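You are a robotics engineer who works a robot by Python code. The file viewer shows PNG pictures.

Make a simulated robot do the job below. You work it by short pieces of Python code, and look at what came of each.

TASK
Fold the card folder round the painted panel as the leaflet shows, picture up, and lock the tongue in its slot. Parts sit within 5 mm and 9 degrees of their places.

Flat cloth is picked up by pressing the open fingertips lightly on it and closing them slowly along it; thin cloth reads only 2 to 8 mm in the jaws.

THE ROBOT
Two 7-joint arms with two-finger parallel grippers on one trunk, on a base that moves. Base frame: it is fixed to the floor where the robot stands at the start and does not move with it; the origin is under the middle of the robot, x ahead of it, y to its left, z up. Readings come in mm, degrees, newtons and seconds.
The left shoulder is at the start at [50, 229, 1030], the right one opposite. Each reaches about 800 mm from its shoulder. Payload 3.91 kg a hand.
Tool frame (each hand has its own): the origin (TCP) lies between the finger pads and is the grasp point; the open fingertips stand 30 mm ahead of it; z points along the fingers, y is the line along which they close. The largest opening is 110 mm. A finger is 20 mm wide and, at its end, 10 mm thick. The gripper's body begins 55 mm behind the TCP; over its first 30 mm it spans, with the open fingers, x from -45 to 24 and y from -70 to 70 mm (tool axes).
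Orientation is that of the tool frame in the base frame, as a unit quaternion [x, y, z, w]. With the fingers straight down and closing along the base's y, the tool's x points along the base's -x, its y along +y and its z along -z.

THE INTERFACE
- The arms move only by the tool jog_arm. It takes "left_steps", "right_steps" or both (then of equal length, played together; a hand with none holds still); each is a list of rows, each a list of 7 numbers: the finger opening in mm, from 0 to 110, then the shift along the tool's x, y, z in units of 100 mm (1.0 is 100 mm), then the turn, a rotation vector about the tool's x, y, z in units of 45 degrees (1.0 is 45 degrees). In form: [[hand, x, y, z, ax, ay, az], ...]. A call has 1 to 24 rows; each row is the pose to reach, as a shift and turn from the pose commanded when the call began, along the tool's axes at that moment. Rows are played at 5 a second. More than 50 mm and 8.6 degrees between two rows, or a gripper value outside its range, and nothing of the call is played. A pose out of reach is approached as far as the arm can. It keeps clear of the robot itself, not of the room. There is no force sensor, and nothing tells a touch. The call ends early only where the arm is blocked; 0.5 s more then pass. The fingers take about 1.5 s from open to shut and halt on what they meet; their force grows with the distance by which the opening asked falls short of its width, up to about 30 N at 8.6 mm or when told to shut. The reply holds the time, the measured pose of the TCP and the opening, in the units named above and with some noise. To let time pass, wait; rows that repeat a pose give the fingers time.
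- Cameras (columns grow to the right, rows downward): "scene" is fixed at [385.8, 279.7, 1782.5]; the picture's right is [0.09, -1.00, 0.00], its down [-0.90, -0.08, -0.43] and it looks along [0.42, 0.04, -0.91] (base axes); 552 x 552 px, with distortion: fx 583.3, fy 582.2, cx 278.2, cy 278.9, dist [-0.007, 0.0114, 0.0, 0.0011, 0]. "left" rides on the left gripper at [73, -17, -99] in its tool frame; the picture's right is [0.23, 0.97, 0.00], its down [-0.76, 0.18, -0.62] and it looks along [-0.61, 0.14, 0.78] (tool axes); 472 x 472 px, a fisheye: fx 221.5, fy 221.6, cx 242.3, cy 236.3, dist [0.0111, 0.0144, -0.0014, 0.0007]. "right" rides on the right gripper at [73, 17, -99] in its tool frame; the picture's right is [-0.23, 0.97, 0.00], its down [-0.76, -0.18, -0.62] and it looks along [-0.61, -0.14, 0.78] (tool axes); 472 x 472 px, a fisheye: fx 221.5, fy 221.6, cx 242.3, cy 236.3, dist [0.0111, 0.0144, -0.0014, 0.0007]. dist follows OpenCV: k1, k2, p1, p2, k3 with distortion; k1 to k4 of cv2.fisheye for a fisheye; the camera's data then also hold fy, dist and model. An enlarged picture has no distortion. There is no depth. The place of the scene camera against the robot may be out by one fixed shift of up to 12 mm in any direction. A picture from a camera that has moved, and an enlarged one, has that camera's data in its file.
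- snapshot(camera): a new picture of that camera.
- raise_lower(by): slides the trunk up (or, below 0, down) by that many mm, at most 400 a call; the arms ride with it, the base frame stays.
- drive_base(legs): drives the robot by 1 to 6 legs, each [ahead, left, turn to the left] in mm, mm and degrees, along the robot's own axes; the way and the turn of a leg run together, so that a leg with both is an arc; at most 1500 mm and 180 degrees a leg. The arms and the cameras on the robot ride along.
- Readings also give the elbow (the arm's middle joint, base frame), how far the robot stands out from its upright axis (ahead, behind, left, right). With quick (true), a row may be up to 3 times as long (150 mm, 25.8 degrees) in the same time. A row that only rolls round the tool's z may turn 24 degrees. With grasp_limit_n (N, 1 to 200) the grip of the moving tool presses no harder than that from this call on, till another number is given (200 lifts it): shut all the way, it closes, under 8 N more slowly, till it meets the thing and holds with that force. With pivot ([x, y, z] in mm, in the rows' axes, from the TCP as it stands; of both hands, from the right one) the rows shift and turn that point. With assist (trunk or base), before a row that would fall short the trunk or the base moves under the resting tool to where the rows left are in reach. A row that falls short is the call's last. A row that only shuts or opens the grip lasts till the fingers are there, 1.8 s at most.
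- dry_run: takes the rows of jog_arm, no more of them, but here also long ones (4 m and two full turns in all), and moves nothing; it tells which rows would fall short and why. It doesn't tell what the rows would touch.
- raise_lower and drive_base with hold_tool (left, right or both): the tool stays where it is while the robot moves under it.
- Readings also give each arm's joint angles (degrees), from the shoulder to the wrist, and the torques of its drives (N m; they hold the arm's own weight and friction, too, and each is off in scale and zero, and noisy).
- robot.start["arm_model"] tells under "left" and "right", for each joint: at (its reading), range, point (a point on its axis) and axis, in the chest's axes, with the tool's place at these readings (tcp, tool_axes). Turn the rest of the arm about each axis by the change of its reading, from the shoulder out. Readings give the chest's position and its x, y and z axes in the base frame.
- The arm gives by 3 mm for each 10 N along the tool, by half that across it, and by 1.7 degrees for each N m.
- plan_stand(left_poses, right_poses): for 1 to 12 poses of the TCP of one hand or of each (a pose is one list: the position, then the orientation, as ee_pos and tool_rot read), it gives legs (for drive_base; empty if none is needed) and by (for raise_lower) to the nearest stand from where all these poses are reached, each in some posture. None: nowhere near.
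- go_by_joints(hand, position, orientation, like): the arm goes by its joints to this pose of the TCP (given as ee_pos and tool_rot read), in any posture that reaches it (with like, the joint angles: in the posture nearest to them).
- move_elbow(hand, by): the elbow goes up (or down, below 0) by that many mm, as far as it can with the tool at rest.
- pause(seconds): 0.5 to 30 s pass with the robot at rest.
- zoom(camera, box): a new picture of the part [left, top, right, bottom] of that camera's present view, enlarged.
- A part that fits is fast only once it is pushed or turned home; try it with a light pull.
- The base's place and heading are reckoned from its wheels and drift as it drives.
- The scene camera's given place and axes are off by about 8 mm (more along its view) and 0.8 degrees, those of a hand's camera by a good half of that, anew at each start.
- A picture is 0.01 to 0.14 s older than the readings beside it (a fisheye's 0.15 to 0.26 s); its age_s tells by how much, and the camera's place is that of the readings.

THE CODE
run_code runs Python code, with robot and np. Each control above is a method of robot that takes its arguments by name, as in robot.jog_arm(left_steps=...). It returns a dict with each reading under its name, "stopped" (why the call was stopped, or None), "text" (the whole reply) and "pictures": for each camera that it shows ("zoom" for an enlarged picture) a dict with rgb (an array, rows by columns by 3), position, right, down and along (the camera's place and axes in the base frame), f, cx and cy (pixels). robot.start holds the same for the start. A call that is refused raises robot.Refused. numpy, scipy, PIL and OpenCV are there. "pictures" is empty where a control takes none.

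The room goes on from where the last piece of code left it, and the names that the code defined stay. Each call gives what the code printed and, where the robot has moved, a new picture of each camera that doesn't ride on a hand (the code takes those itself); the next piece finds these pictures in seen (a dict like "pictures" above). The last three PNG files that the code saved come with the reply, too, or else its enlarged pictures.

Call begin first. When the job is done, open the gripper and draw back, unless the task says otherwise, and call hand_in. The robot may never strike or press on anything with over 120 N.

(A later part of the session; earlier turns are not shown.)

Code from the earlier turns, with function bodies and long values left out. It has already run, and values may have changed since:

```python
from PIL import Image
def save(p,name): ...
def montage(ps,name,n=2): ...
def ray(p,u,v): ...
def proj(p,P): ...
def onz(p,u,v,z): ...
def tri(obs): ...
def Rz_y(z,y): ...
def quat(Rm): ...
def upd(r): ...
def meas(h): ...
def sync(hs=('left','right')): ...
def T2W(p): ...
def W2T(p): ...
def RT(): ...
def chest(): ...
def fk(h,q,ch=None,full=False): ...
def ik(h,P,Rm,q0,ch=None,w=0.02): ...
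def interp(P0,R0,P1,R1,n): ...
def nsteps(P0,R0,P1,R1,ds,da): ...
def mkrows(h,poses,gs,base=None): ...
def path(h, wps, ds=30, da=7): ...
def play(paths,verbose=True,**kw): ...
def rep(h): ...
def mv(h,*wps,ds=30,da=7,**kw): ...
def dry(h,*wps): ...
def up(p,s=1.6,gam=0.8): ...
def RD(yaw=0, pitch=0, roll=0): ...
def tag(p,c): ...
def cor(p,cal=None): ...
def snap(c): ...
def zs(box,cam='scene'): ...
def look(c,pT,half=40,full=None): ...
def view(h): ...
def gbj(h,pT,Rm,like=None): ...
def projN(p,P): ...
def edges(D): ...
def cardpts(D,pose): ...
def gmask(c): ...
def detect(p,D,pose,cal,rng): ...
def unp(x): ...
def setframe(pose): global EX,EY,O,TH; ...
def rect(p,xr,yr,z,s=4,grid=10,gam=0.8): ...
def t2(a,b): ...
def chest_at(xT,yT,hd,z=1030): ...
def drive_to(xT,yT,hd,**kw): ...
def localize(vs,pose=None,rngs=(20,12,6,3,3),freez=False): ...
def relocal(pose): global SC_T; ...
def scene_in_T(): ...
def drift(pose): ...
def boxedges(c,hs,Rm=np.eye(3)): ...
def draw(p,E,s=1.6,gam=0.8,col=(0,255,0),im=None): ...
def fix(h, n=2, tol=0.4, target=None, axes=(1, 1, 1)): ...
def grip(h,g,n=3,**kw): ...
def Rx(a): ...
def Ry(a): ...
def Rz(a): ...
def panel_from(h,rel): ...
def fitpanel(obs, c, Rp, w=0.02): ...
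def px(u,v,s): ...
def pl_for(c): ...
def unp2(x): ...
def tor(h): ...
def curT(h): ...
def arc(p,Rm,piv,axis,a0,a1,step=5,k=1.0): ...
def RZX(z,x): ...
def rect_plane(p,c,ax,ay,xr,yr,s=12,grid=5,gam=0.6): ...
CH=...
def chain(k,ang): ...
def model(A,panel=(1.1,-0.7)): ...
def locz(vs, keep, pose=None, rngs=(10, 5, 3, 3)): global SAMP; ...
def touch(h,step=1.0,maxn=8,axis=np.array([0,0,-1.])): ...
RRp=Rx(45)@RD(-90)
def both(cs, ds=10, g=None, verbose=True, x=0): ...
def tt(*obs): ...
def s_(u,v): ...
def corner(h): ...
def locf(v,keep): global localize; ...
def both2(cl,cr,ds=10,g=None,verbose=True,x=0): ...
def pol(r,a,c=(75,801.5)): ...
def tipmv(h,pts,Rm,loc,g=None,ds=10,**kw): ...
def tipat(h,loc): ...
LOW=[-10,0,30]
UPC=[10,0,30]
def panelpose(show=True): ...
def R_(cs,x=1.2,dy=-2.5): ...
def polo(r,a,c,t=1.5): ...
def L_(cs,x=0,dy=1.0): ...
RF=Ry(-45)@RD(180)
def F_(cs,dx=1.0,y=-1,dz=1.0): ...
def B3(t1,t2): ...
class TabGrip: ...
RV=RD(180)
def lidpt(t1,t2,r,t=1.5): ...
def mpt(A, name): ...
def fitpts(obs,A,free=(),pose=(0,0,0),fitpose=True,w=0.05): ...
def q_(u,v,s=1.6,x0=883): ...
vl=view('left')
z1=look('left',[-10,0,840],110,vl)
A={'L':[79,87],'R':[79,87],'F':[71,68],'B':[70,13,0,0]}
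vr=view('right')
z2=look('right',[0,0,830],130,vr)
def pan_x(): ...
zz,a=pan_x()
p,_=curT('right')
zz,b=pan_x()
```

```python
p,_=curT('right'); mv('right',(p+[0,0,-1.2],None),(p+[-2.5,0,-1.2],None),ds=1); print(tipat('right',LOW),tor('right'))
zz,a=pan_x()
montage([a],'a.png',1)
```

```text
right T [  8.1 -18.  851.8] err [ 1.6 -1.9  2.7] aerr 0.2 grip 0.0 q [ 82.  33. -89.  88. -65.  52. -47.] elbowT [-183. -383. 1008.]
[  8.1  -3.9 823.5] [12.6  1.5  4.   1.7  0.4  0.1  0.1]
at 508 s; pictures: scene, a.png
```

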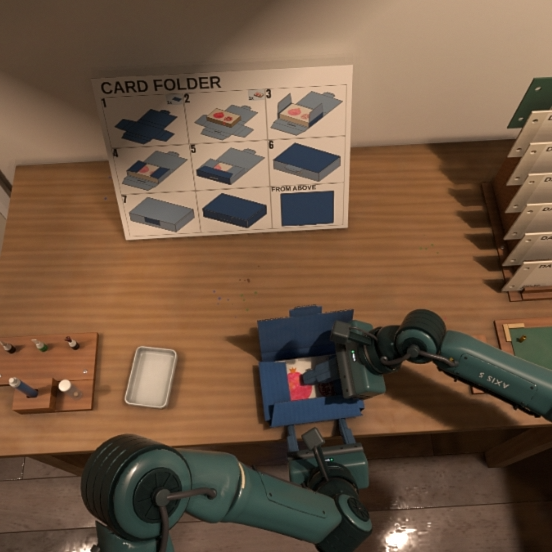

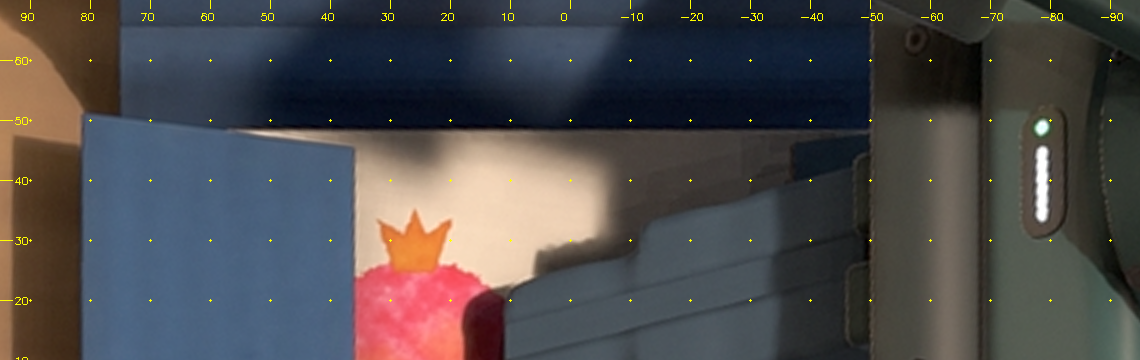

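```python
tipmv('right',[(8,-3,845),(8,-60,900),(0,-170,930)],RRp,LOW,ds=15)
RF40=Ry(-40)@RD(180)
tipmv('left',[(-75,0,830),(-75,0,880)],RF,UPC,g=24,ds=15)
tipmv('left',[(0,0,885),(44,0,850),(50,0,832)],RF40,LOW,ds=12); print(tipat('left',LOW))
zz,a=pan_x(); vr=view('right'); z2=look('right',[45,0,830],50,vr); vl=view('left')
montage([up(z2,1.8),up(look('left',[48,0,823],70,vl),1.8)],'a.png',2)
```

```text
right T [   0.  -185.2  959.9] err [ 0.  -1.1  1.6] aerr 0.3 grip 0.0 q [ 89.  55. -80.  90. -53.  73. -58.] elbowT [-258. -471. 1045.]
left T [-102.1    0.1  893.5] err [ 1.2  0.1 -0.6] aerr 0.3 grip 23.6 q [ 126.    4. -120.  126. -117.   72.  130.] elbowT [-189.  230. 1216.]
left T [ 38.6  -0.4 860.6] err [ 0.3 -0.4 -0.8] aerr 0.3 grip 23.6 q [ 115.    6. -126.   98. -114.   57.  104.] elbowT [-158.  245. 1165.]
[ 50.3  -0.3 831.2]
at 517 s; pictures: scene, a.png
```

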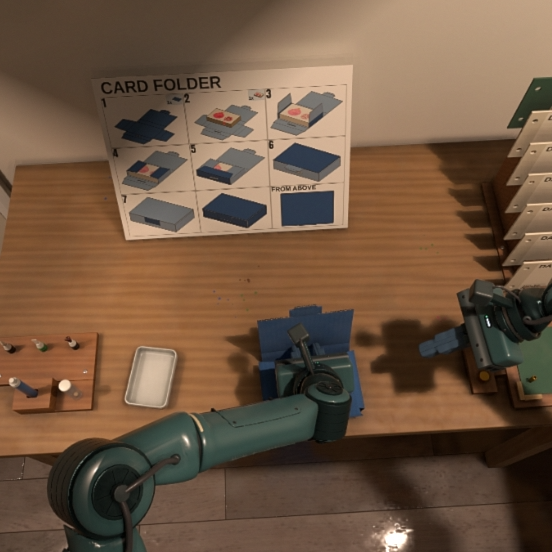

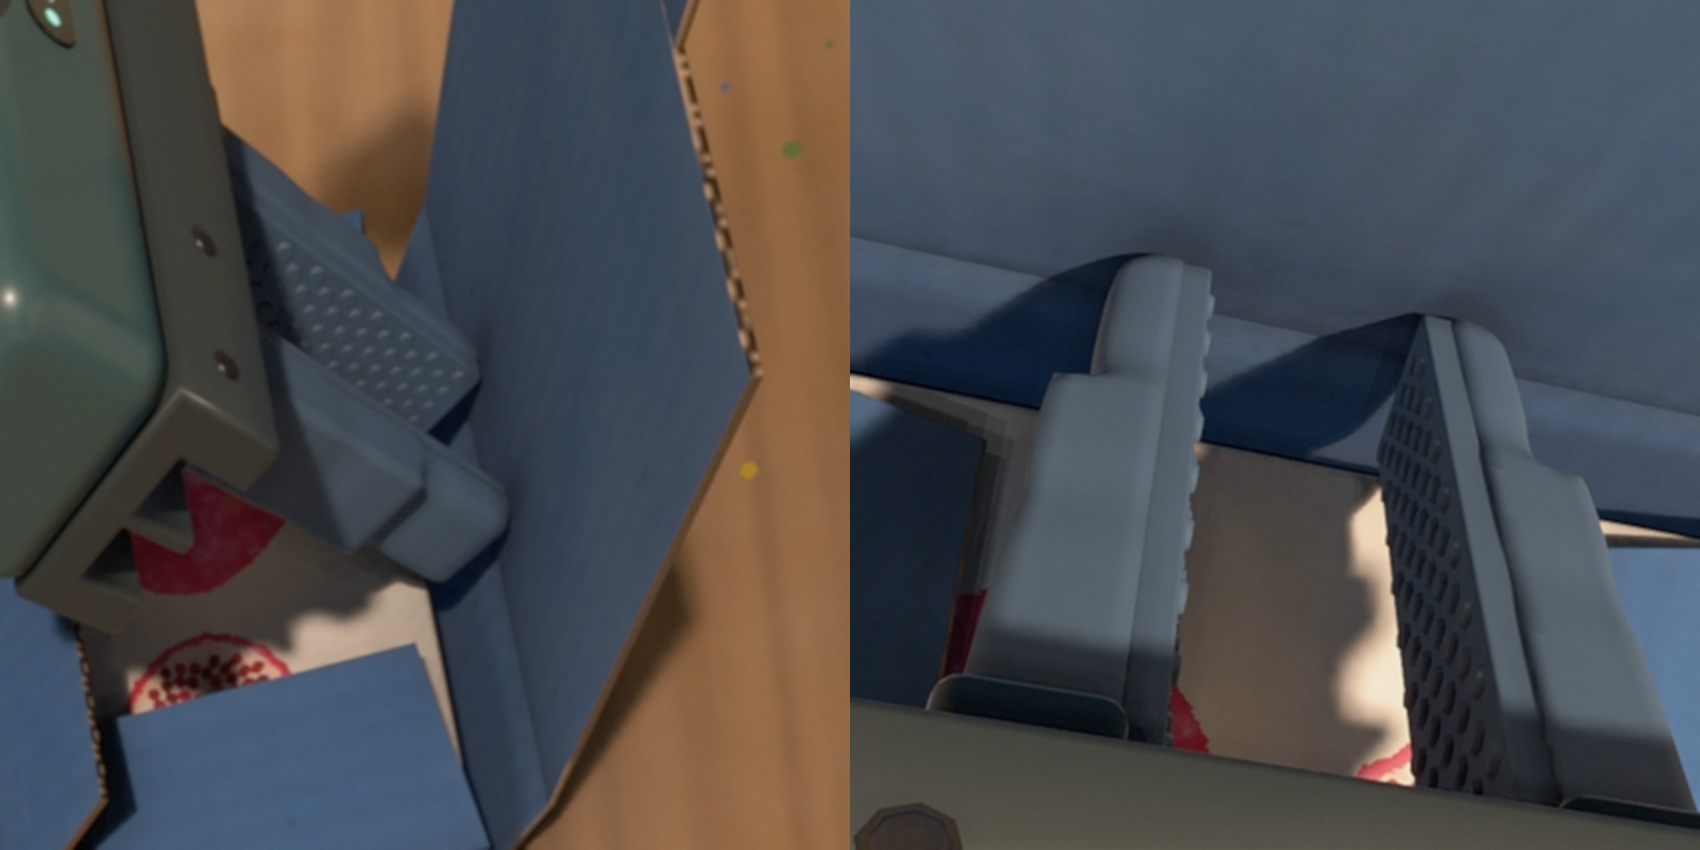

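```python
import inspect
print(CH)
pl=snap('left'); pr=snap('right'); ps=zs([235,320,395,480])
montage([up(pl,1.6),up(pr,1.6),ps],'m.png',2)
print(ps['rgb'].shape)
```

```text
{'R': (array([ 0., -1.,  0.]), 75, [(26.8, 49.3, 49.3), (44.6, 49.3, 41.5)]), 'L': (array([0., 1., 0.]), 75, [(26.8, 49.3, 49.3), (44.6, 49.3, 41.5)]), 'F': (array([-1.,  0.,  0.]), 50.7, [(28.6, 75, 75), (40.3, 73.1, 63.2)]), 'B': (array([1., 0., 0.]), 50.7, [(31.3, 75, 75), (103.7, 75, 75), (18.3, 25, 25), (6.7, 18, 15)])}
(552, 552, 3)
at 517 s; pictures: m.png
```

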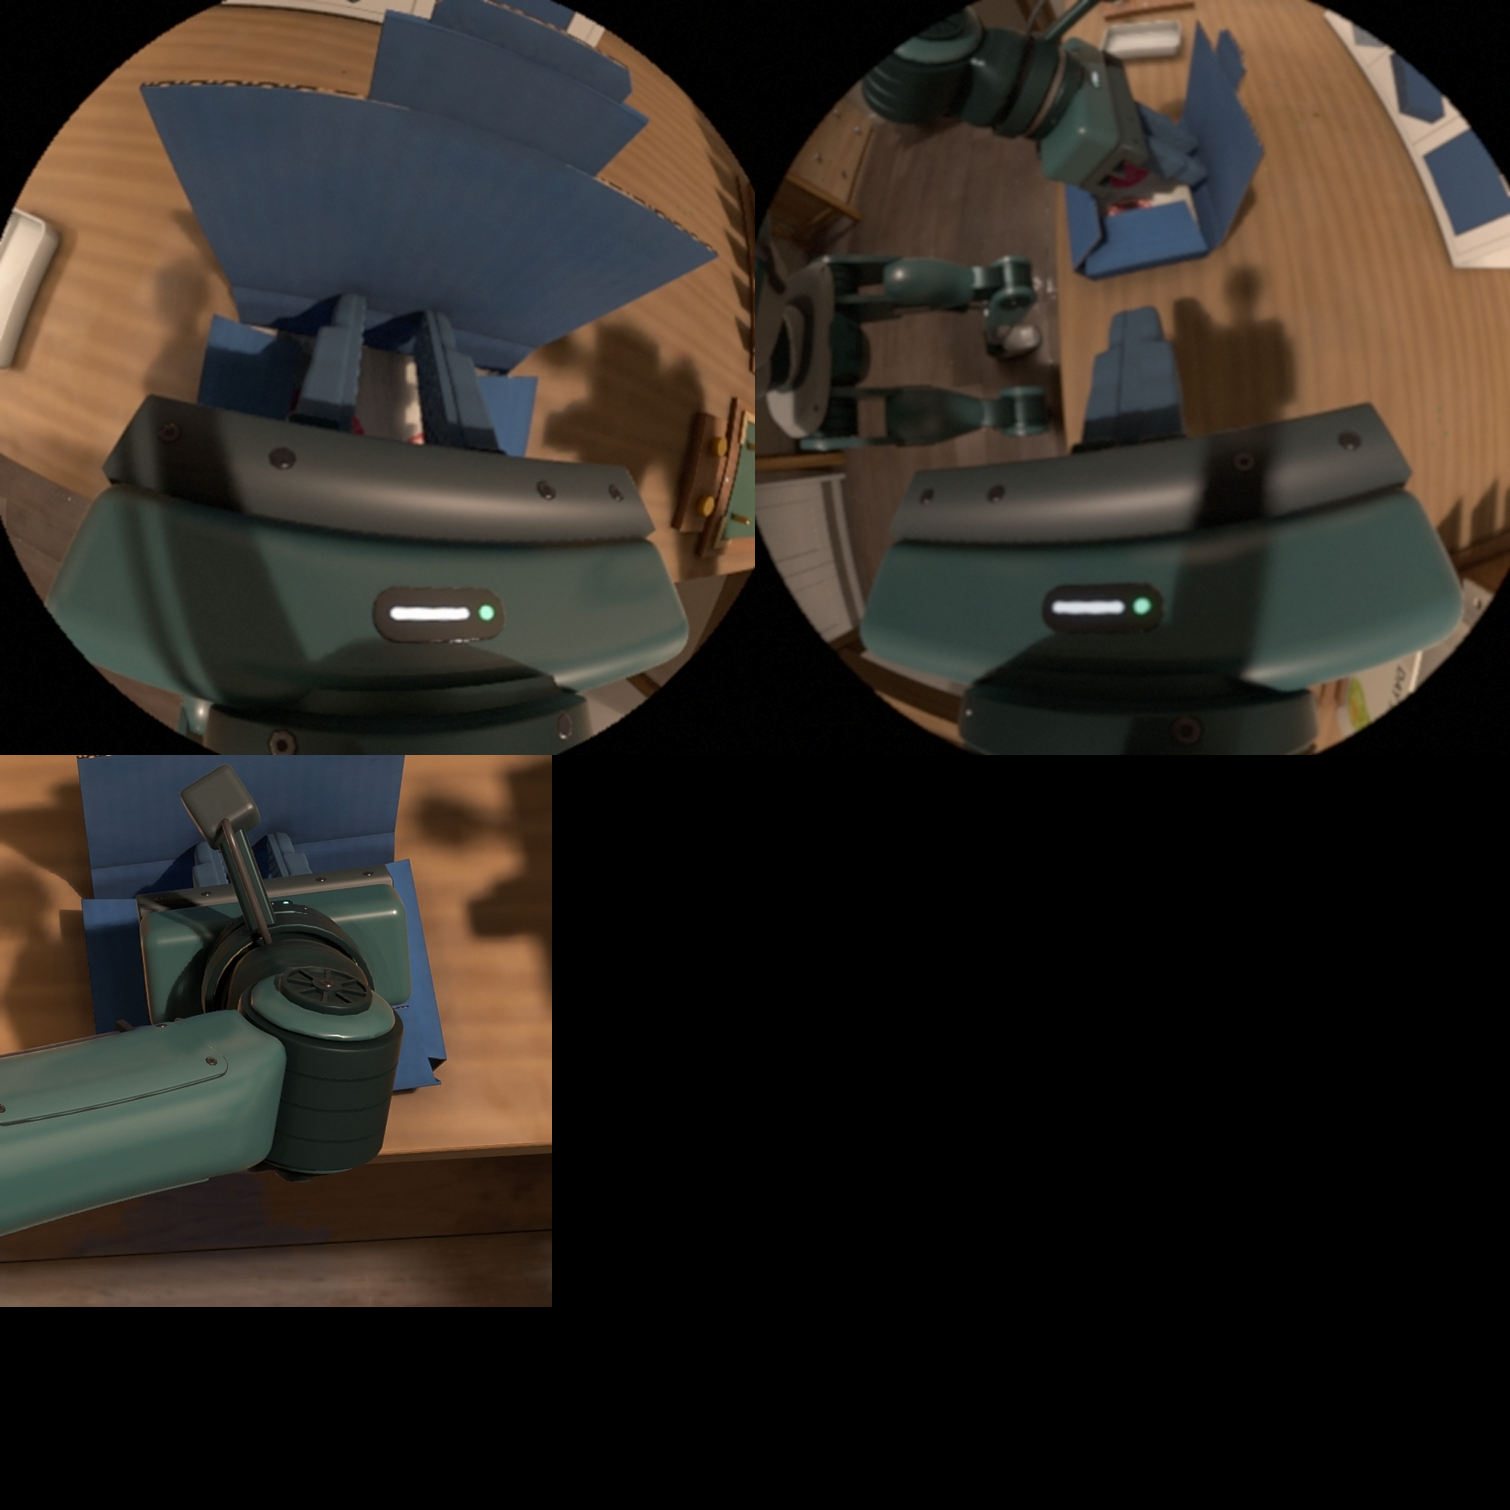

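```python
z0=look('right',[45,0,830],50)
tipmv('left',[(51.5,-0.3,826),(52,-0.3,820.5)],RF40,LOW,ds=3)
print(tipat('left',LOW))
robot.pause(seconds=0.5)
z1=look('right',[45,0,830],50); z2=look('left',[48,0,823],60)
montage([up(z0,1.5),up(z1,1.5),up(z2,1.5,0.6)],'m.png',2)
```

```text
left T [ 41.    0.8 849.6] err [ 0.7  1.1 -0.3] aerr 0.3 grip 23.6 q [ 114.    5. -127.   97. -115.   56.  105.] elbowT [-158.  240. 1159.]
[ 52.7   1.  820.2]
at 519 s; pictures: scene, m.png
```

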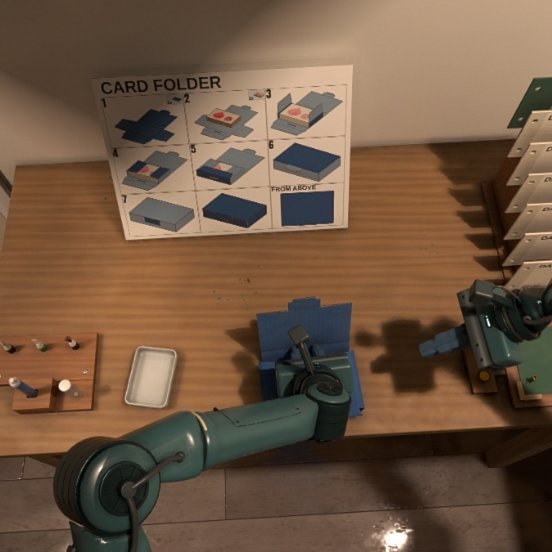

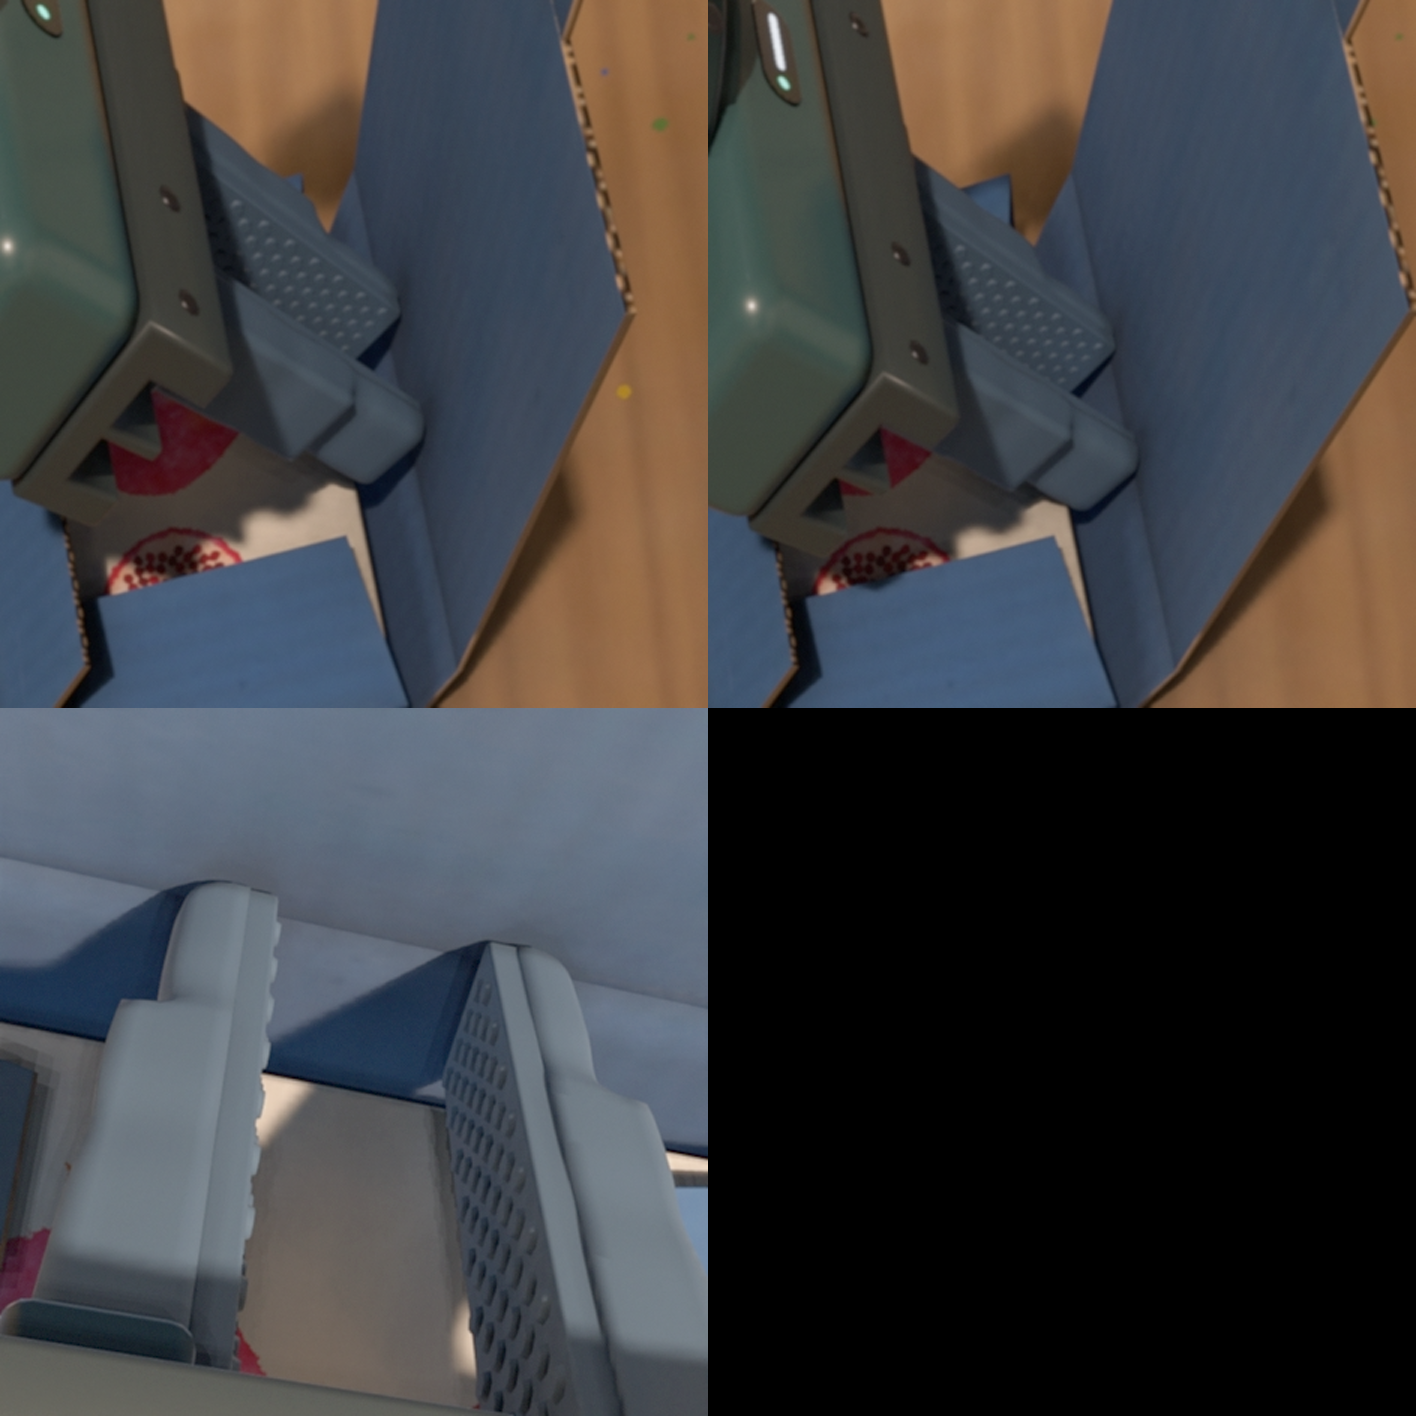

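```python
tipmv('left',[(51,-0.3,818.5)],RF40,LOW,ds=1.5)
print(tipat('left',LOW))
robot.pause(seconds=0.5)
z3=look('right',[45,0,830],50); z4=look('left',[48,0,823],60)
montage([up(z1,1.5),up(z3,1.5),up(z2,1.5,0.6),up(z4,1.5,0.6)],'m.png',2)
```

```text
left T [ 39.6  -1.1 848.8] err [ 0.2 -0.8  0.9] aerr 0.5 grip 23.6 q [ 114.    5. -127.   97. -115.   56.  105.] elbowT [-156.  240. 1160.]
[ 51.4  -1.  819.5]
at 520 s; pictures: scene, m.png
```

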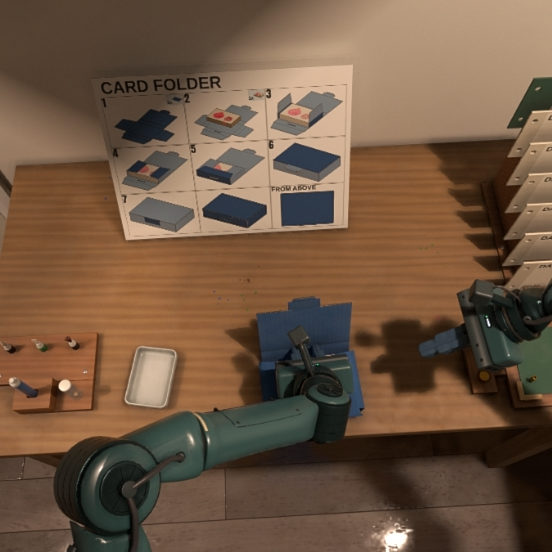

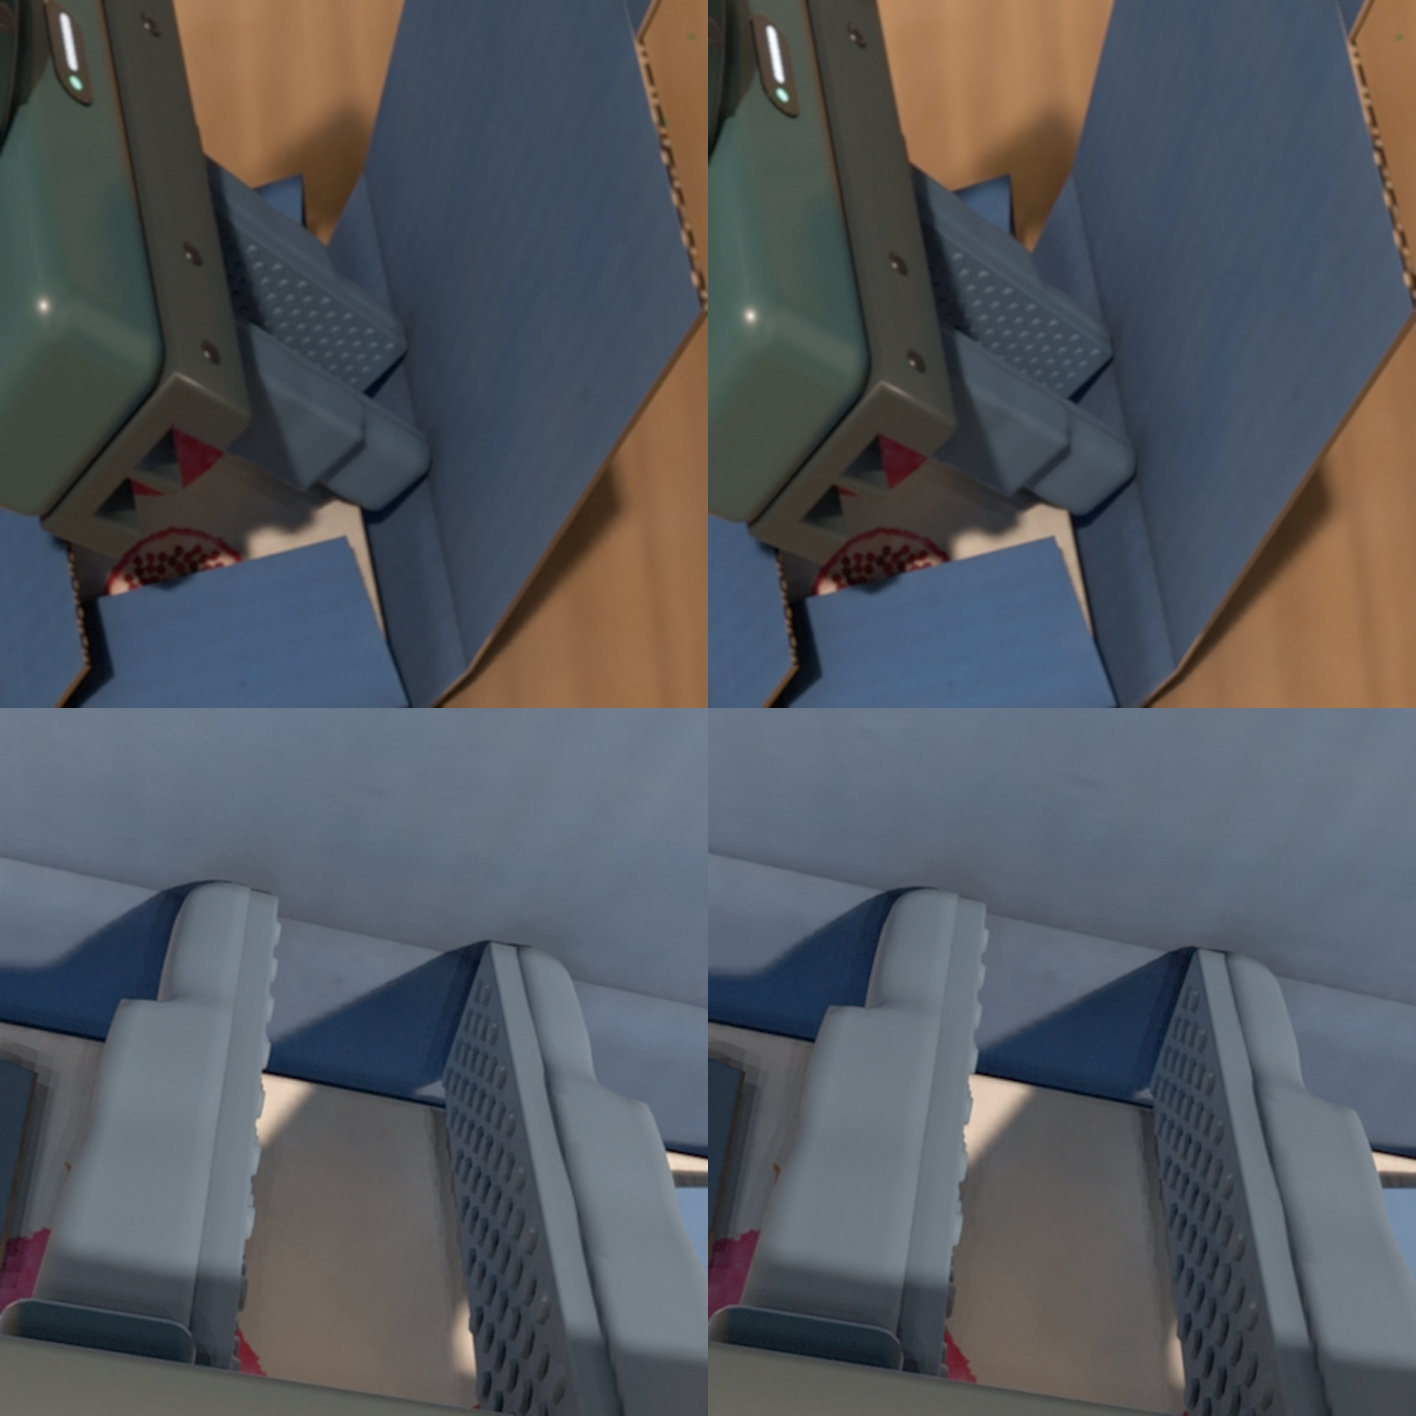

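```python
tipmv('left',[(48.5,-0.3,817.5)],RF40,LOW,ds=1.5)
print(tipat('left',LOW),tor('left'))
robot.pause(seconds=0.5)
z5=look('right',[45,0,830],50); z6=look('left',[48,0,823],60)
montage([up(z3,1.5),up(z5,1.5),up(z4,1.5,0.6),up(z6,1.5,0.6)],'m.png',2)
```

```text
left T [ 37.1   0.4 847.3] err [0.2 0.7 0.4] aerr 0.4 grip 23.6 q [ 114.    5. -127.   98. -116.   57.  106.] elbowT [-156.  240. 1156.]
[ 48.8   0.6 817.9] [11.7  2.   3.1 -0.3 -0.3  0.1  0. ]
at 522 s; pictures: scene, m.png
```

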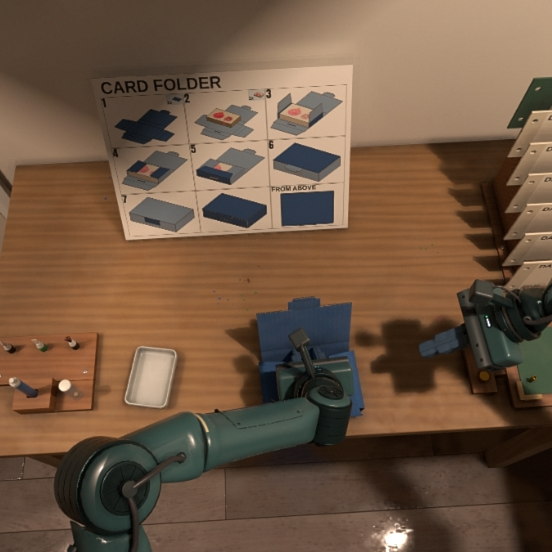

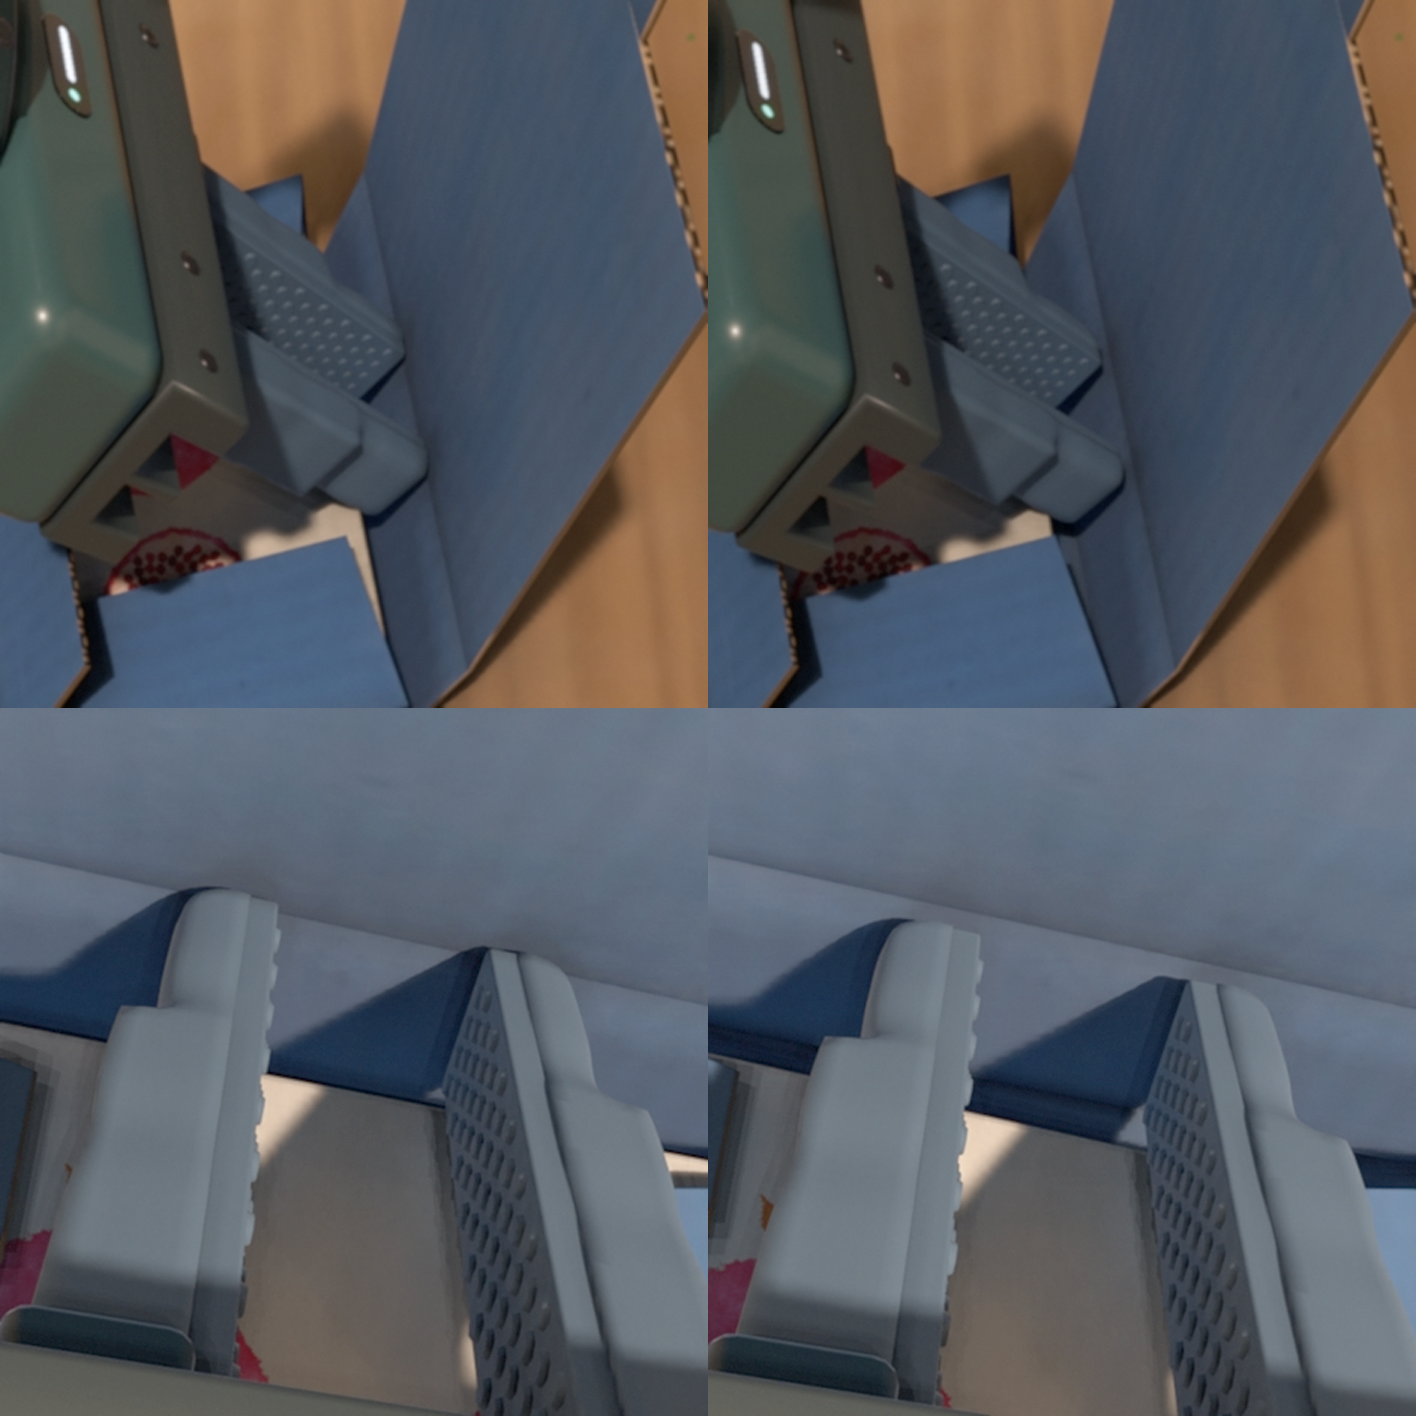

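```python
tipmv('left',[(50.5,-0.3,822),(48,-0.3,835),(10,0,885),(-40,60,920)],RF40,LOW,ds=15)
robot.pause(seconds=0.5)
zz,rr=pan_x()
pr=snap('right'); pl=snap('left')
montage([draw(zz,model(A,(0,0.8)),1.5),rr,draw(pr,model(A,(0,0.8))),draw(pl,model(A,(0,0.8)))],'m.png',2)
```

```text
left T [-51.4  58.8 948.5] err [ 0.2 -1.2 -0.9] aerr 0.3 grip 23.6 q [ 132.   20. -122.  123. -106.   64.  106.] elbowT [-221.  323. 1239.]
at 525 s; pictures: scene
```

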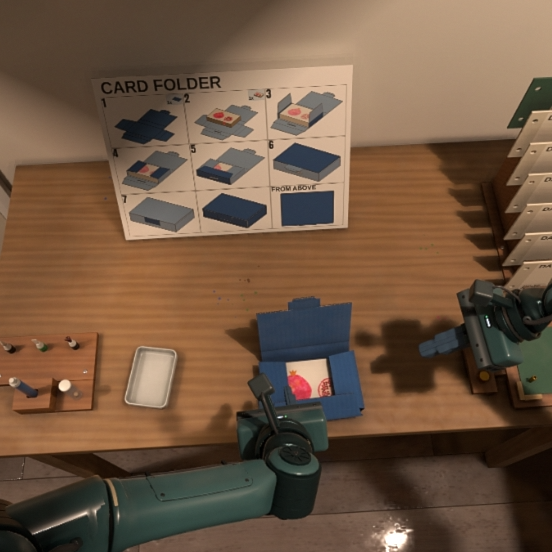

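```python
montage([draw(zz,model(A,(0,0.8)),1.5),draw(pr,model(A,(0,0.8))),draw(pl,model(A,(0,0.8)))],'m.png',2)
Image.fromarray(rr).save('r.png')
```

```text
at 525 s; pictures: m.png, r.png
```

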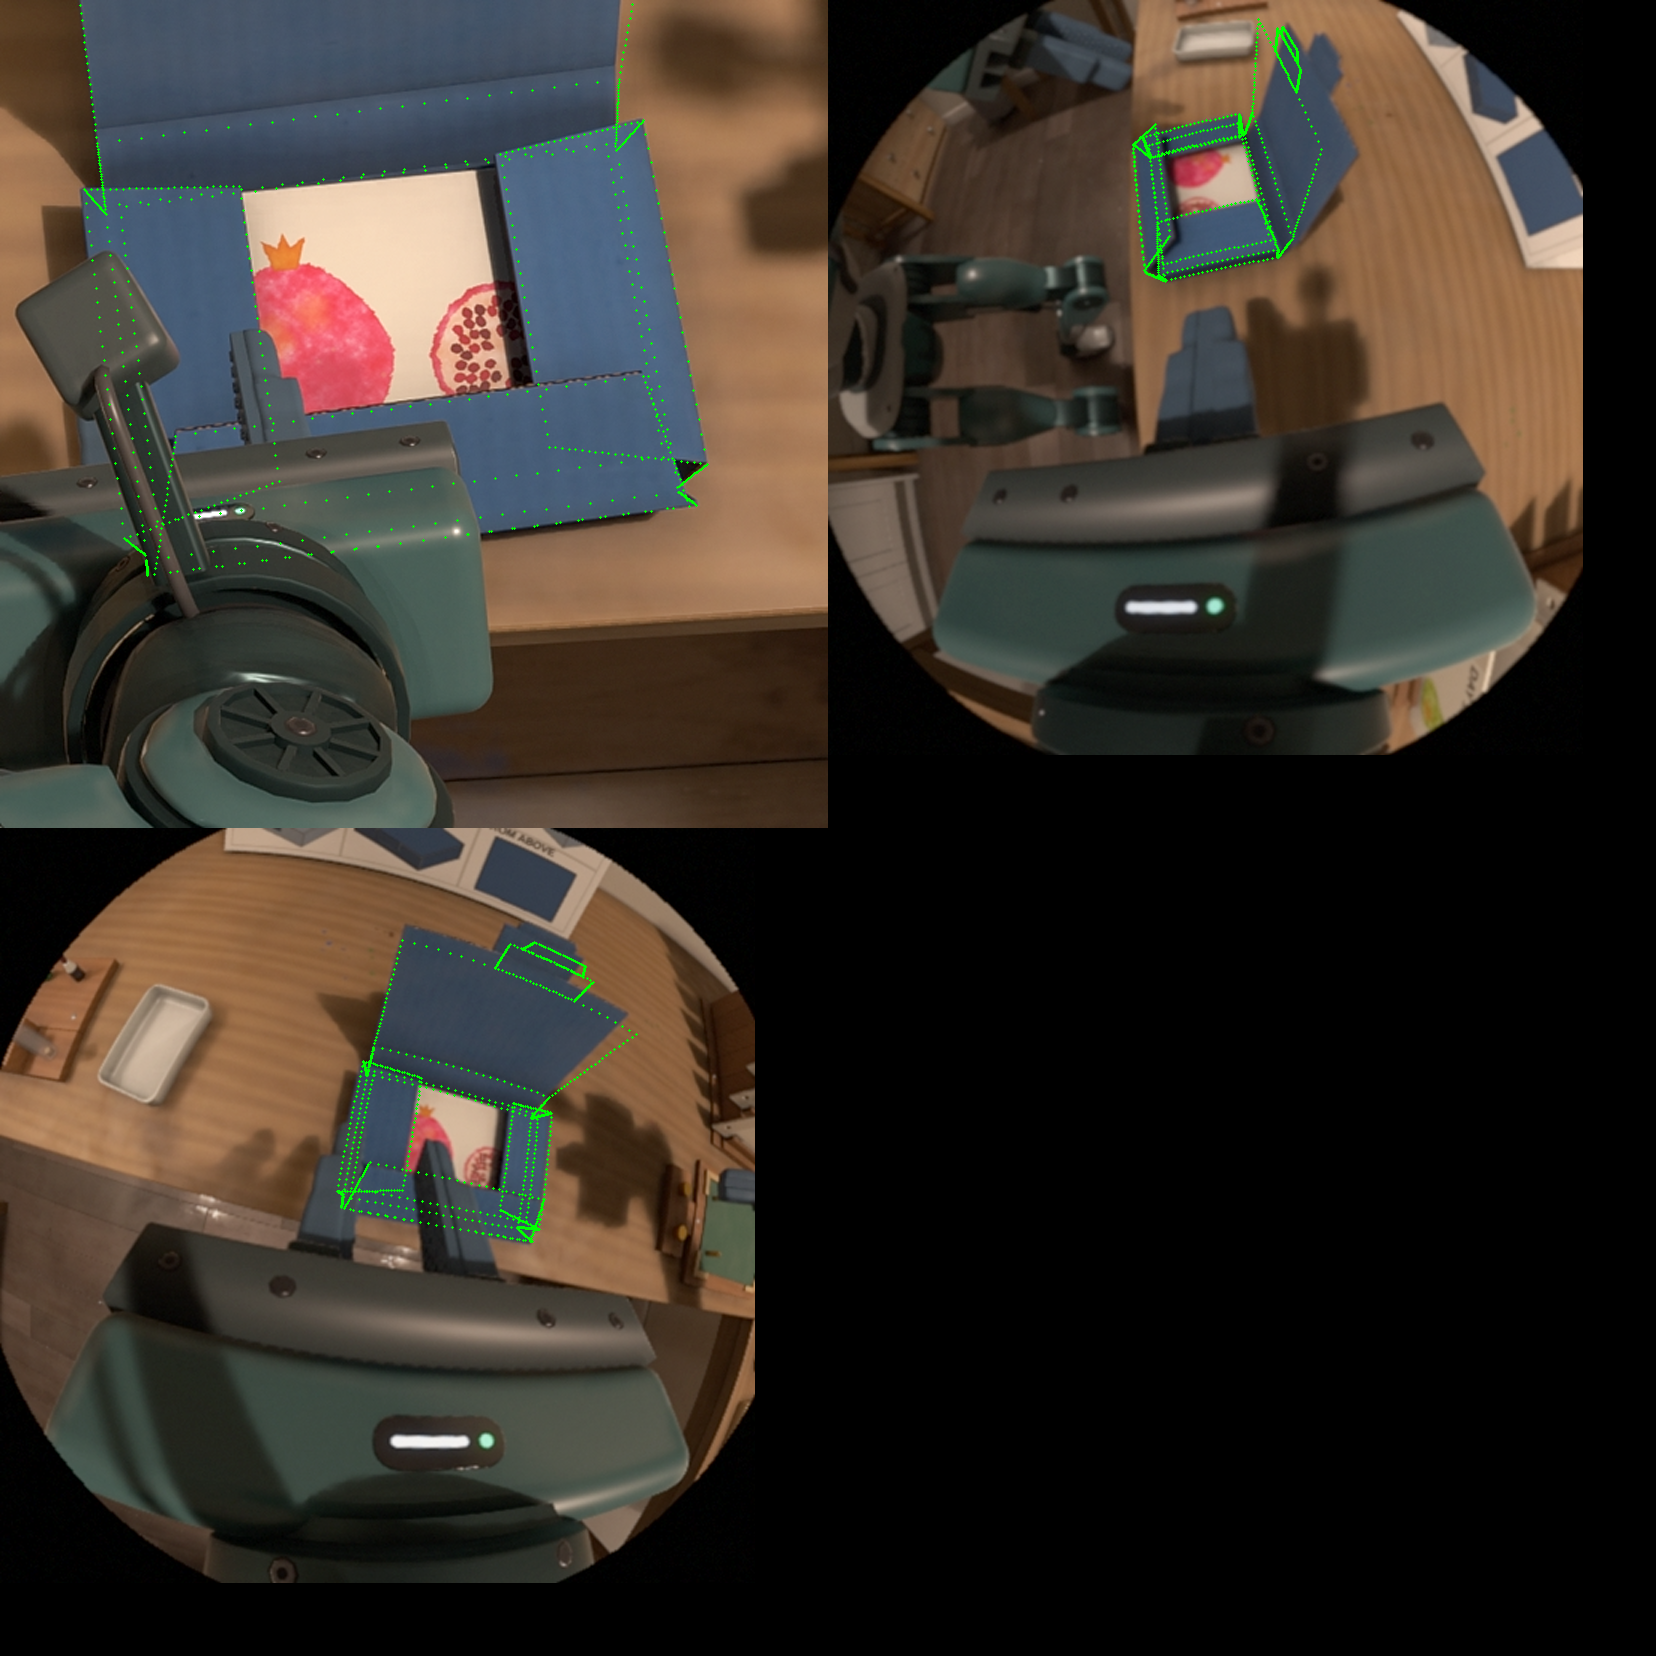

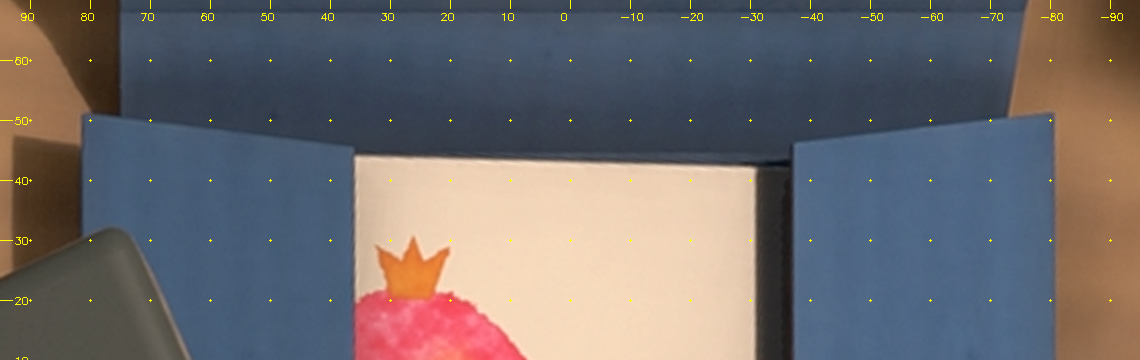

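```python
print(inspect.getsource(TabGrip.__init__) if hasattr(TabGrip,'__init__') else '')
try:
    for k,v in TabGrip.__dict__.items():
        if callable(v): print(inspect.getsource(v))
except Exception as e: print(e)
tipmv('left',[(-75,0,870)],RF,UPC,g=72,ds=20)
tipmv('left',[(-70,0,830),(-64,0,819)],RF,UPC,g=72,ds=10)
print(tipat('left',UPC))
dry('right',((60,-150,1010),RRp),((125,-60,1020),RV),((125,0,1020),RV),((125,0,935),RV),((-10,0,864),RV))
pl=view('left'); pr=snap('right')
montage([draw(pl,model(A,None)),draw(pr,model(A,None)),look('right',[-55,0,820],45)],'m.png',2)
```

```text
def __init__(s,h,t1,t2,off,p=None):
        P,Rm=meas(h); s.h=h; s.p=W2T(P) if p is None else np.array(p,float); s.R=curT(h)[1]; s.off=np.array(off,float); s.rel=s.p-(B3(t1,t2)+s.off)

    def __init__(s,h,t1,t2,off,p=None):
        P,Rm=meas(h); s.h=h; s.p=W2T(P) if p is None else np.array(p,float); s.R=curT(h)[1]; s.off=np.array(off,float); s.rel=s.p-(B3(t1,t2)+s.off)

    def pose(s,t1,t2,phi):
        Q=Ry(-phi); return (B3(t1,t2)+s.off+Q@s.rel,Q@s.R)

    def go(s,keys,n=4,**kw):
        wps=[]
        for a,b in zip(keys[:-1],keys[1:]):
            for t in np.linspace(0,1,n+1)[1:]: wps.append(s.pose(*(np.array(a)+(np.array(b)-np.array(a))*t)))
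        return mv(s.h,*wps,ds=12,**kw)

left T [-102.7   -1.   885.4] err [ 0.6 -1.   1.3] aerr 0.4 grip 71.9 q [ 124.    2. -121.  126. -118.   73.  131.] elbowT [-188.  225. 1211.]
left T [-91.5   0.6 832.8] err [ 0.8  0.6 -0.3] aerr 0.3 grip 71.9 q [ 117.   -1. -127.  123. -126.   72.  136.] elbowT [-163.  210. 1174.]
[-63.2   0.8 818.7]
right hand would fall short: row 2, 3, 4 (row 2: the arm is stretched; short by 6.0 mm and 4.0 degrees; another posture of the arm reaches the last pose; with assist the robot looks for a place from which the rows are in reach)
at 529 s; pictures: scene, m.png
```

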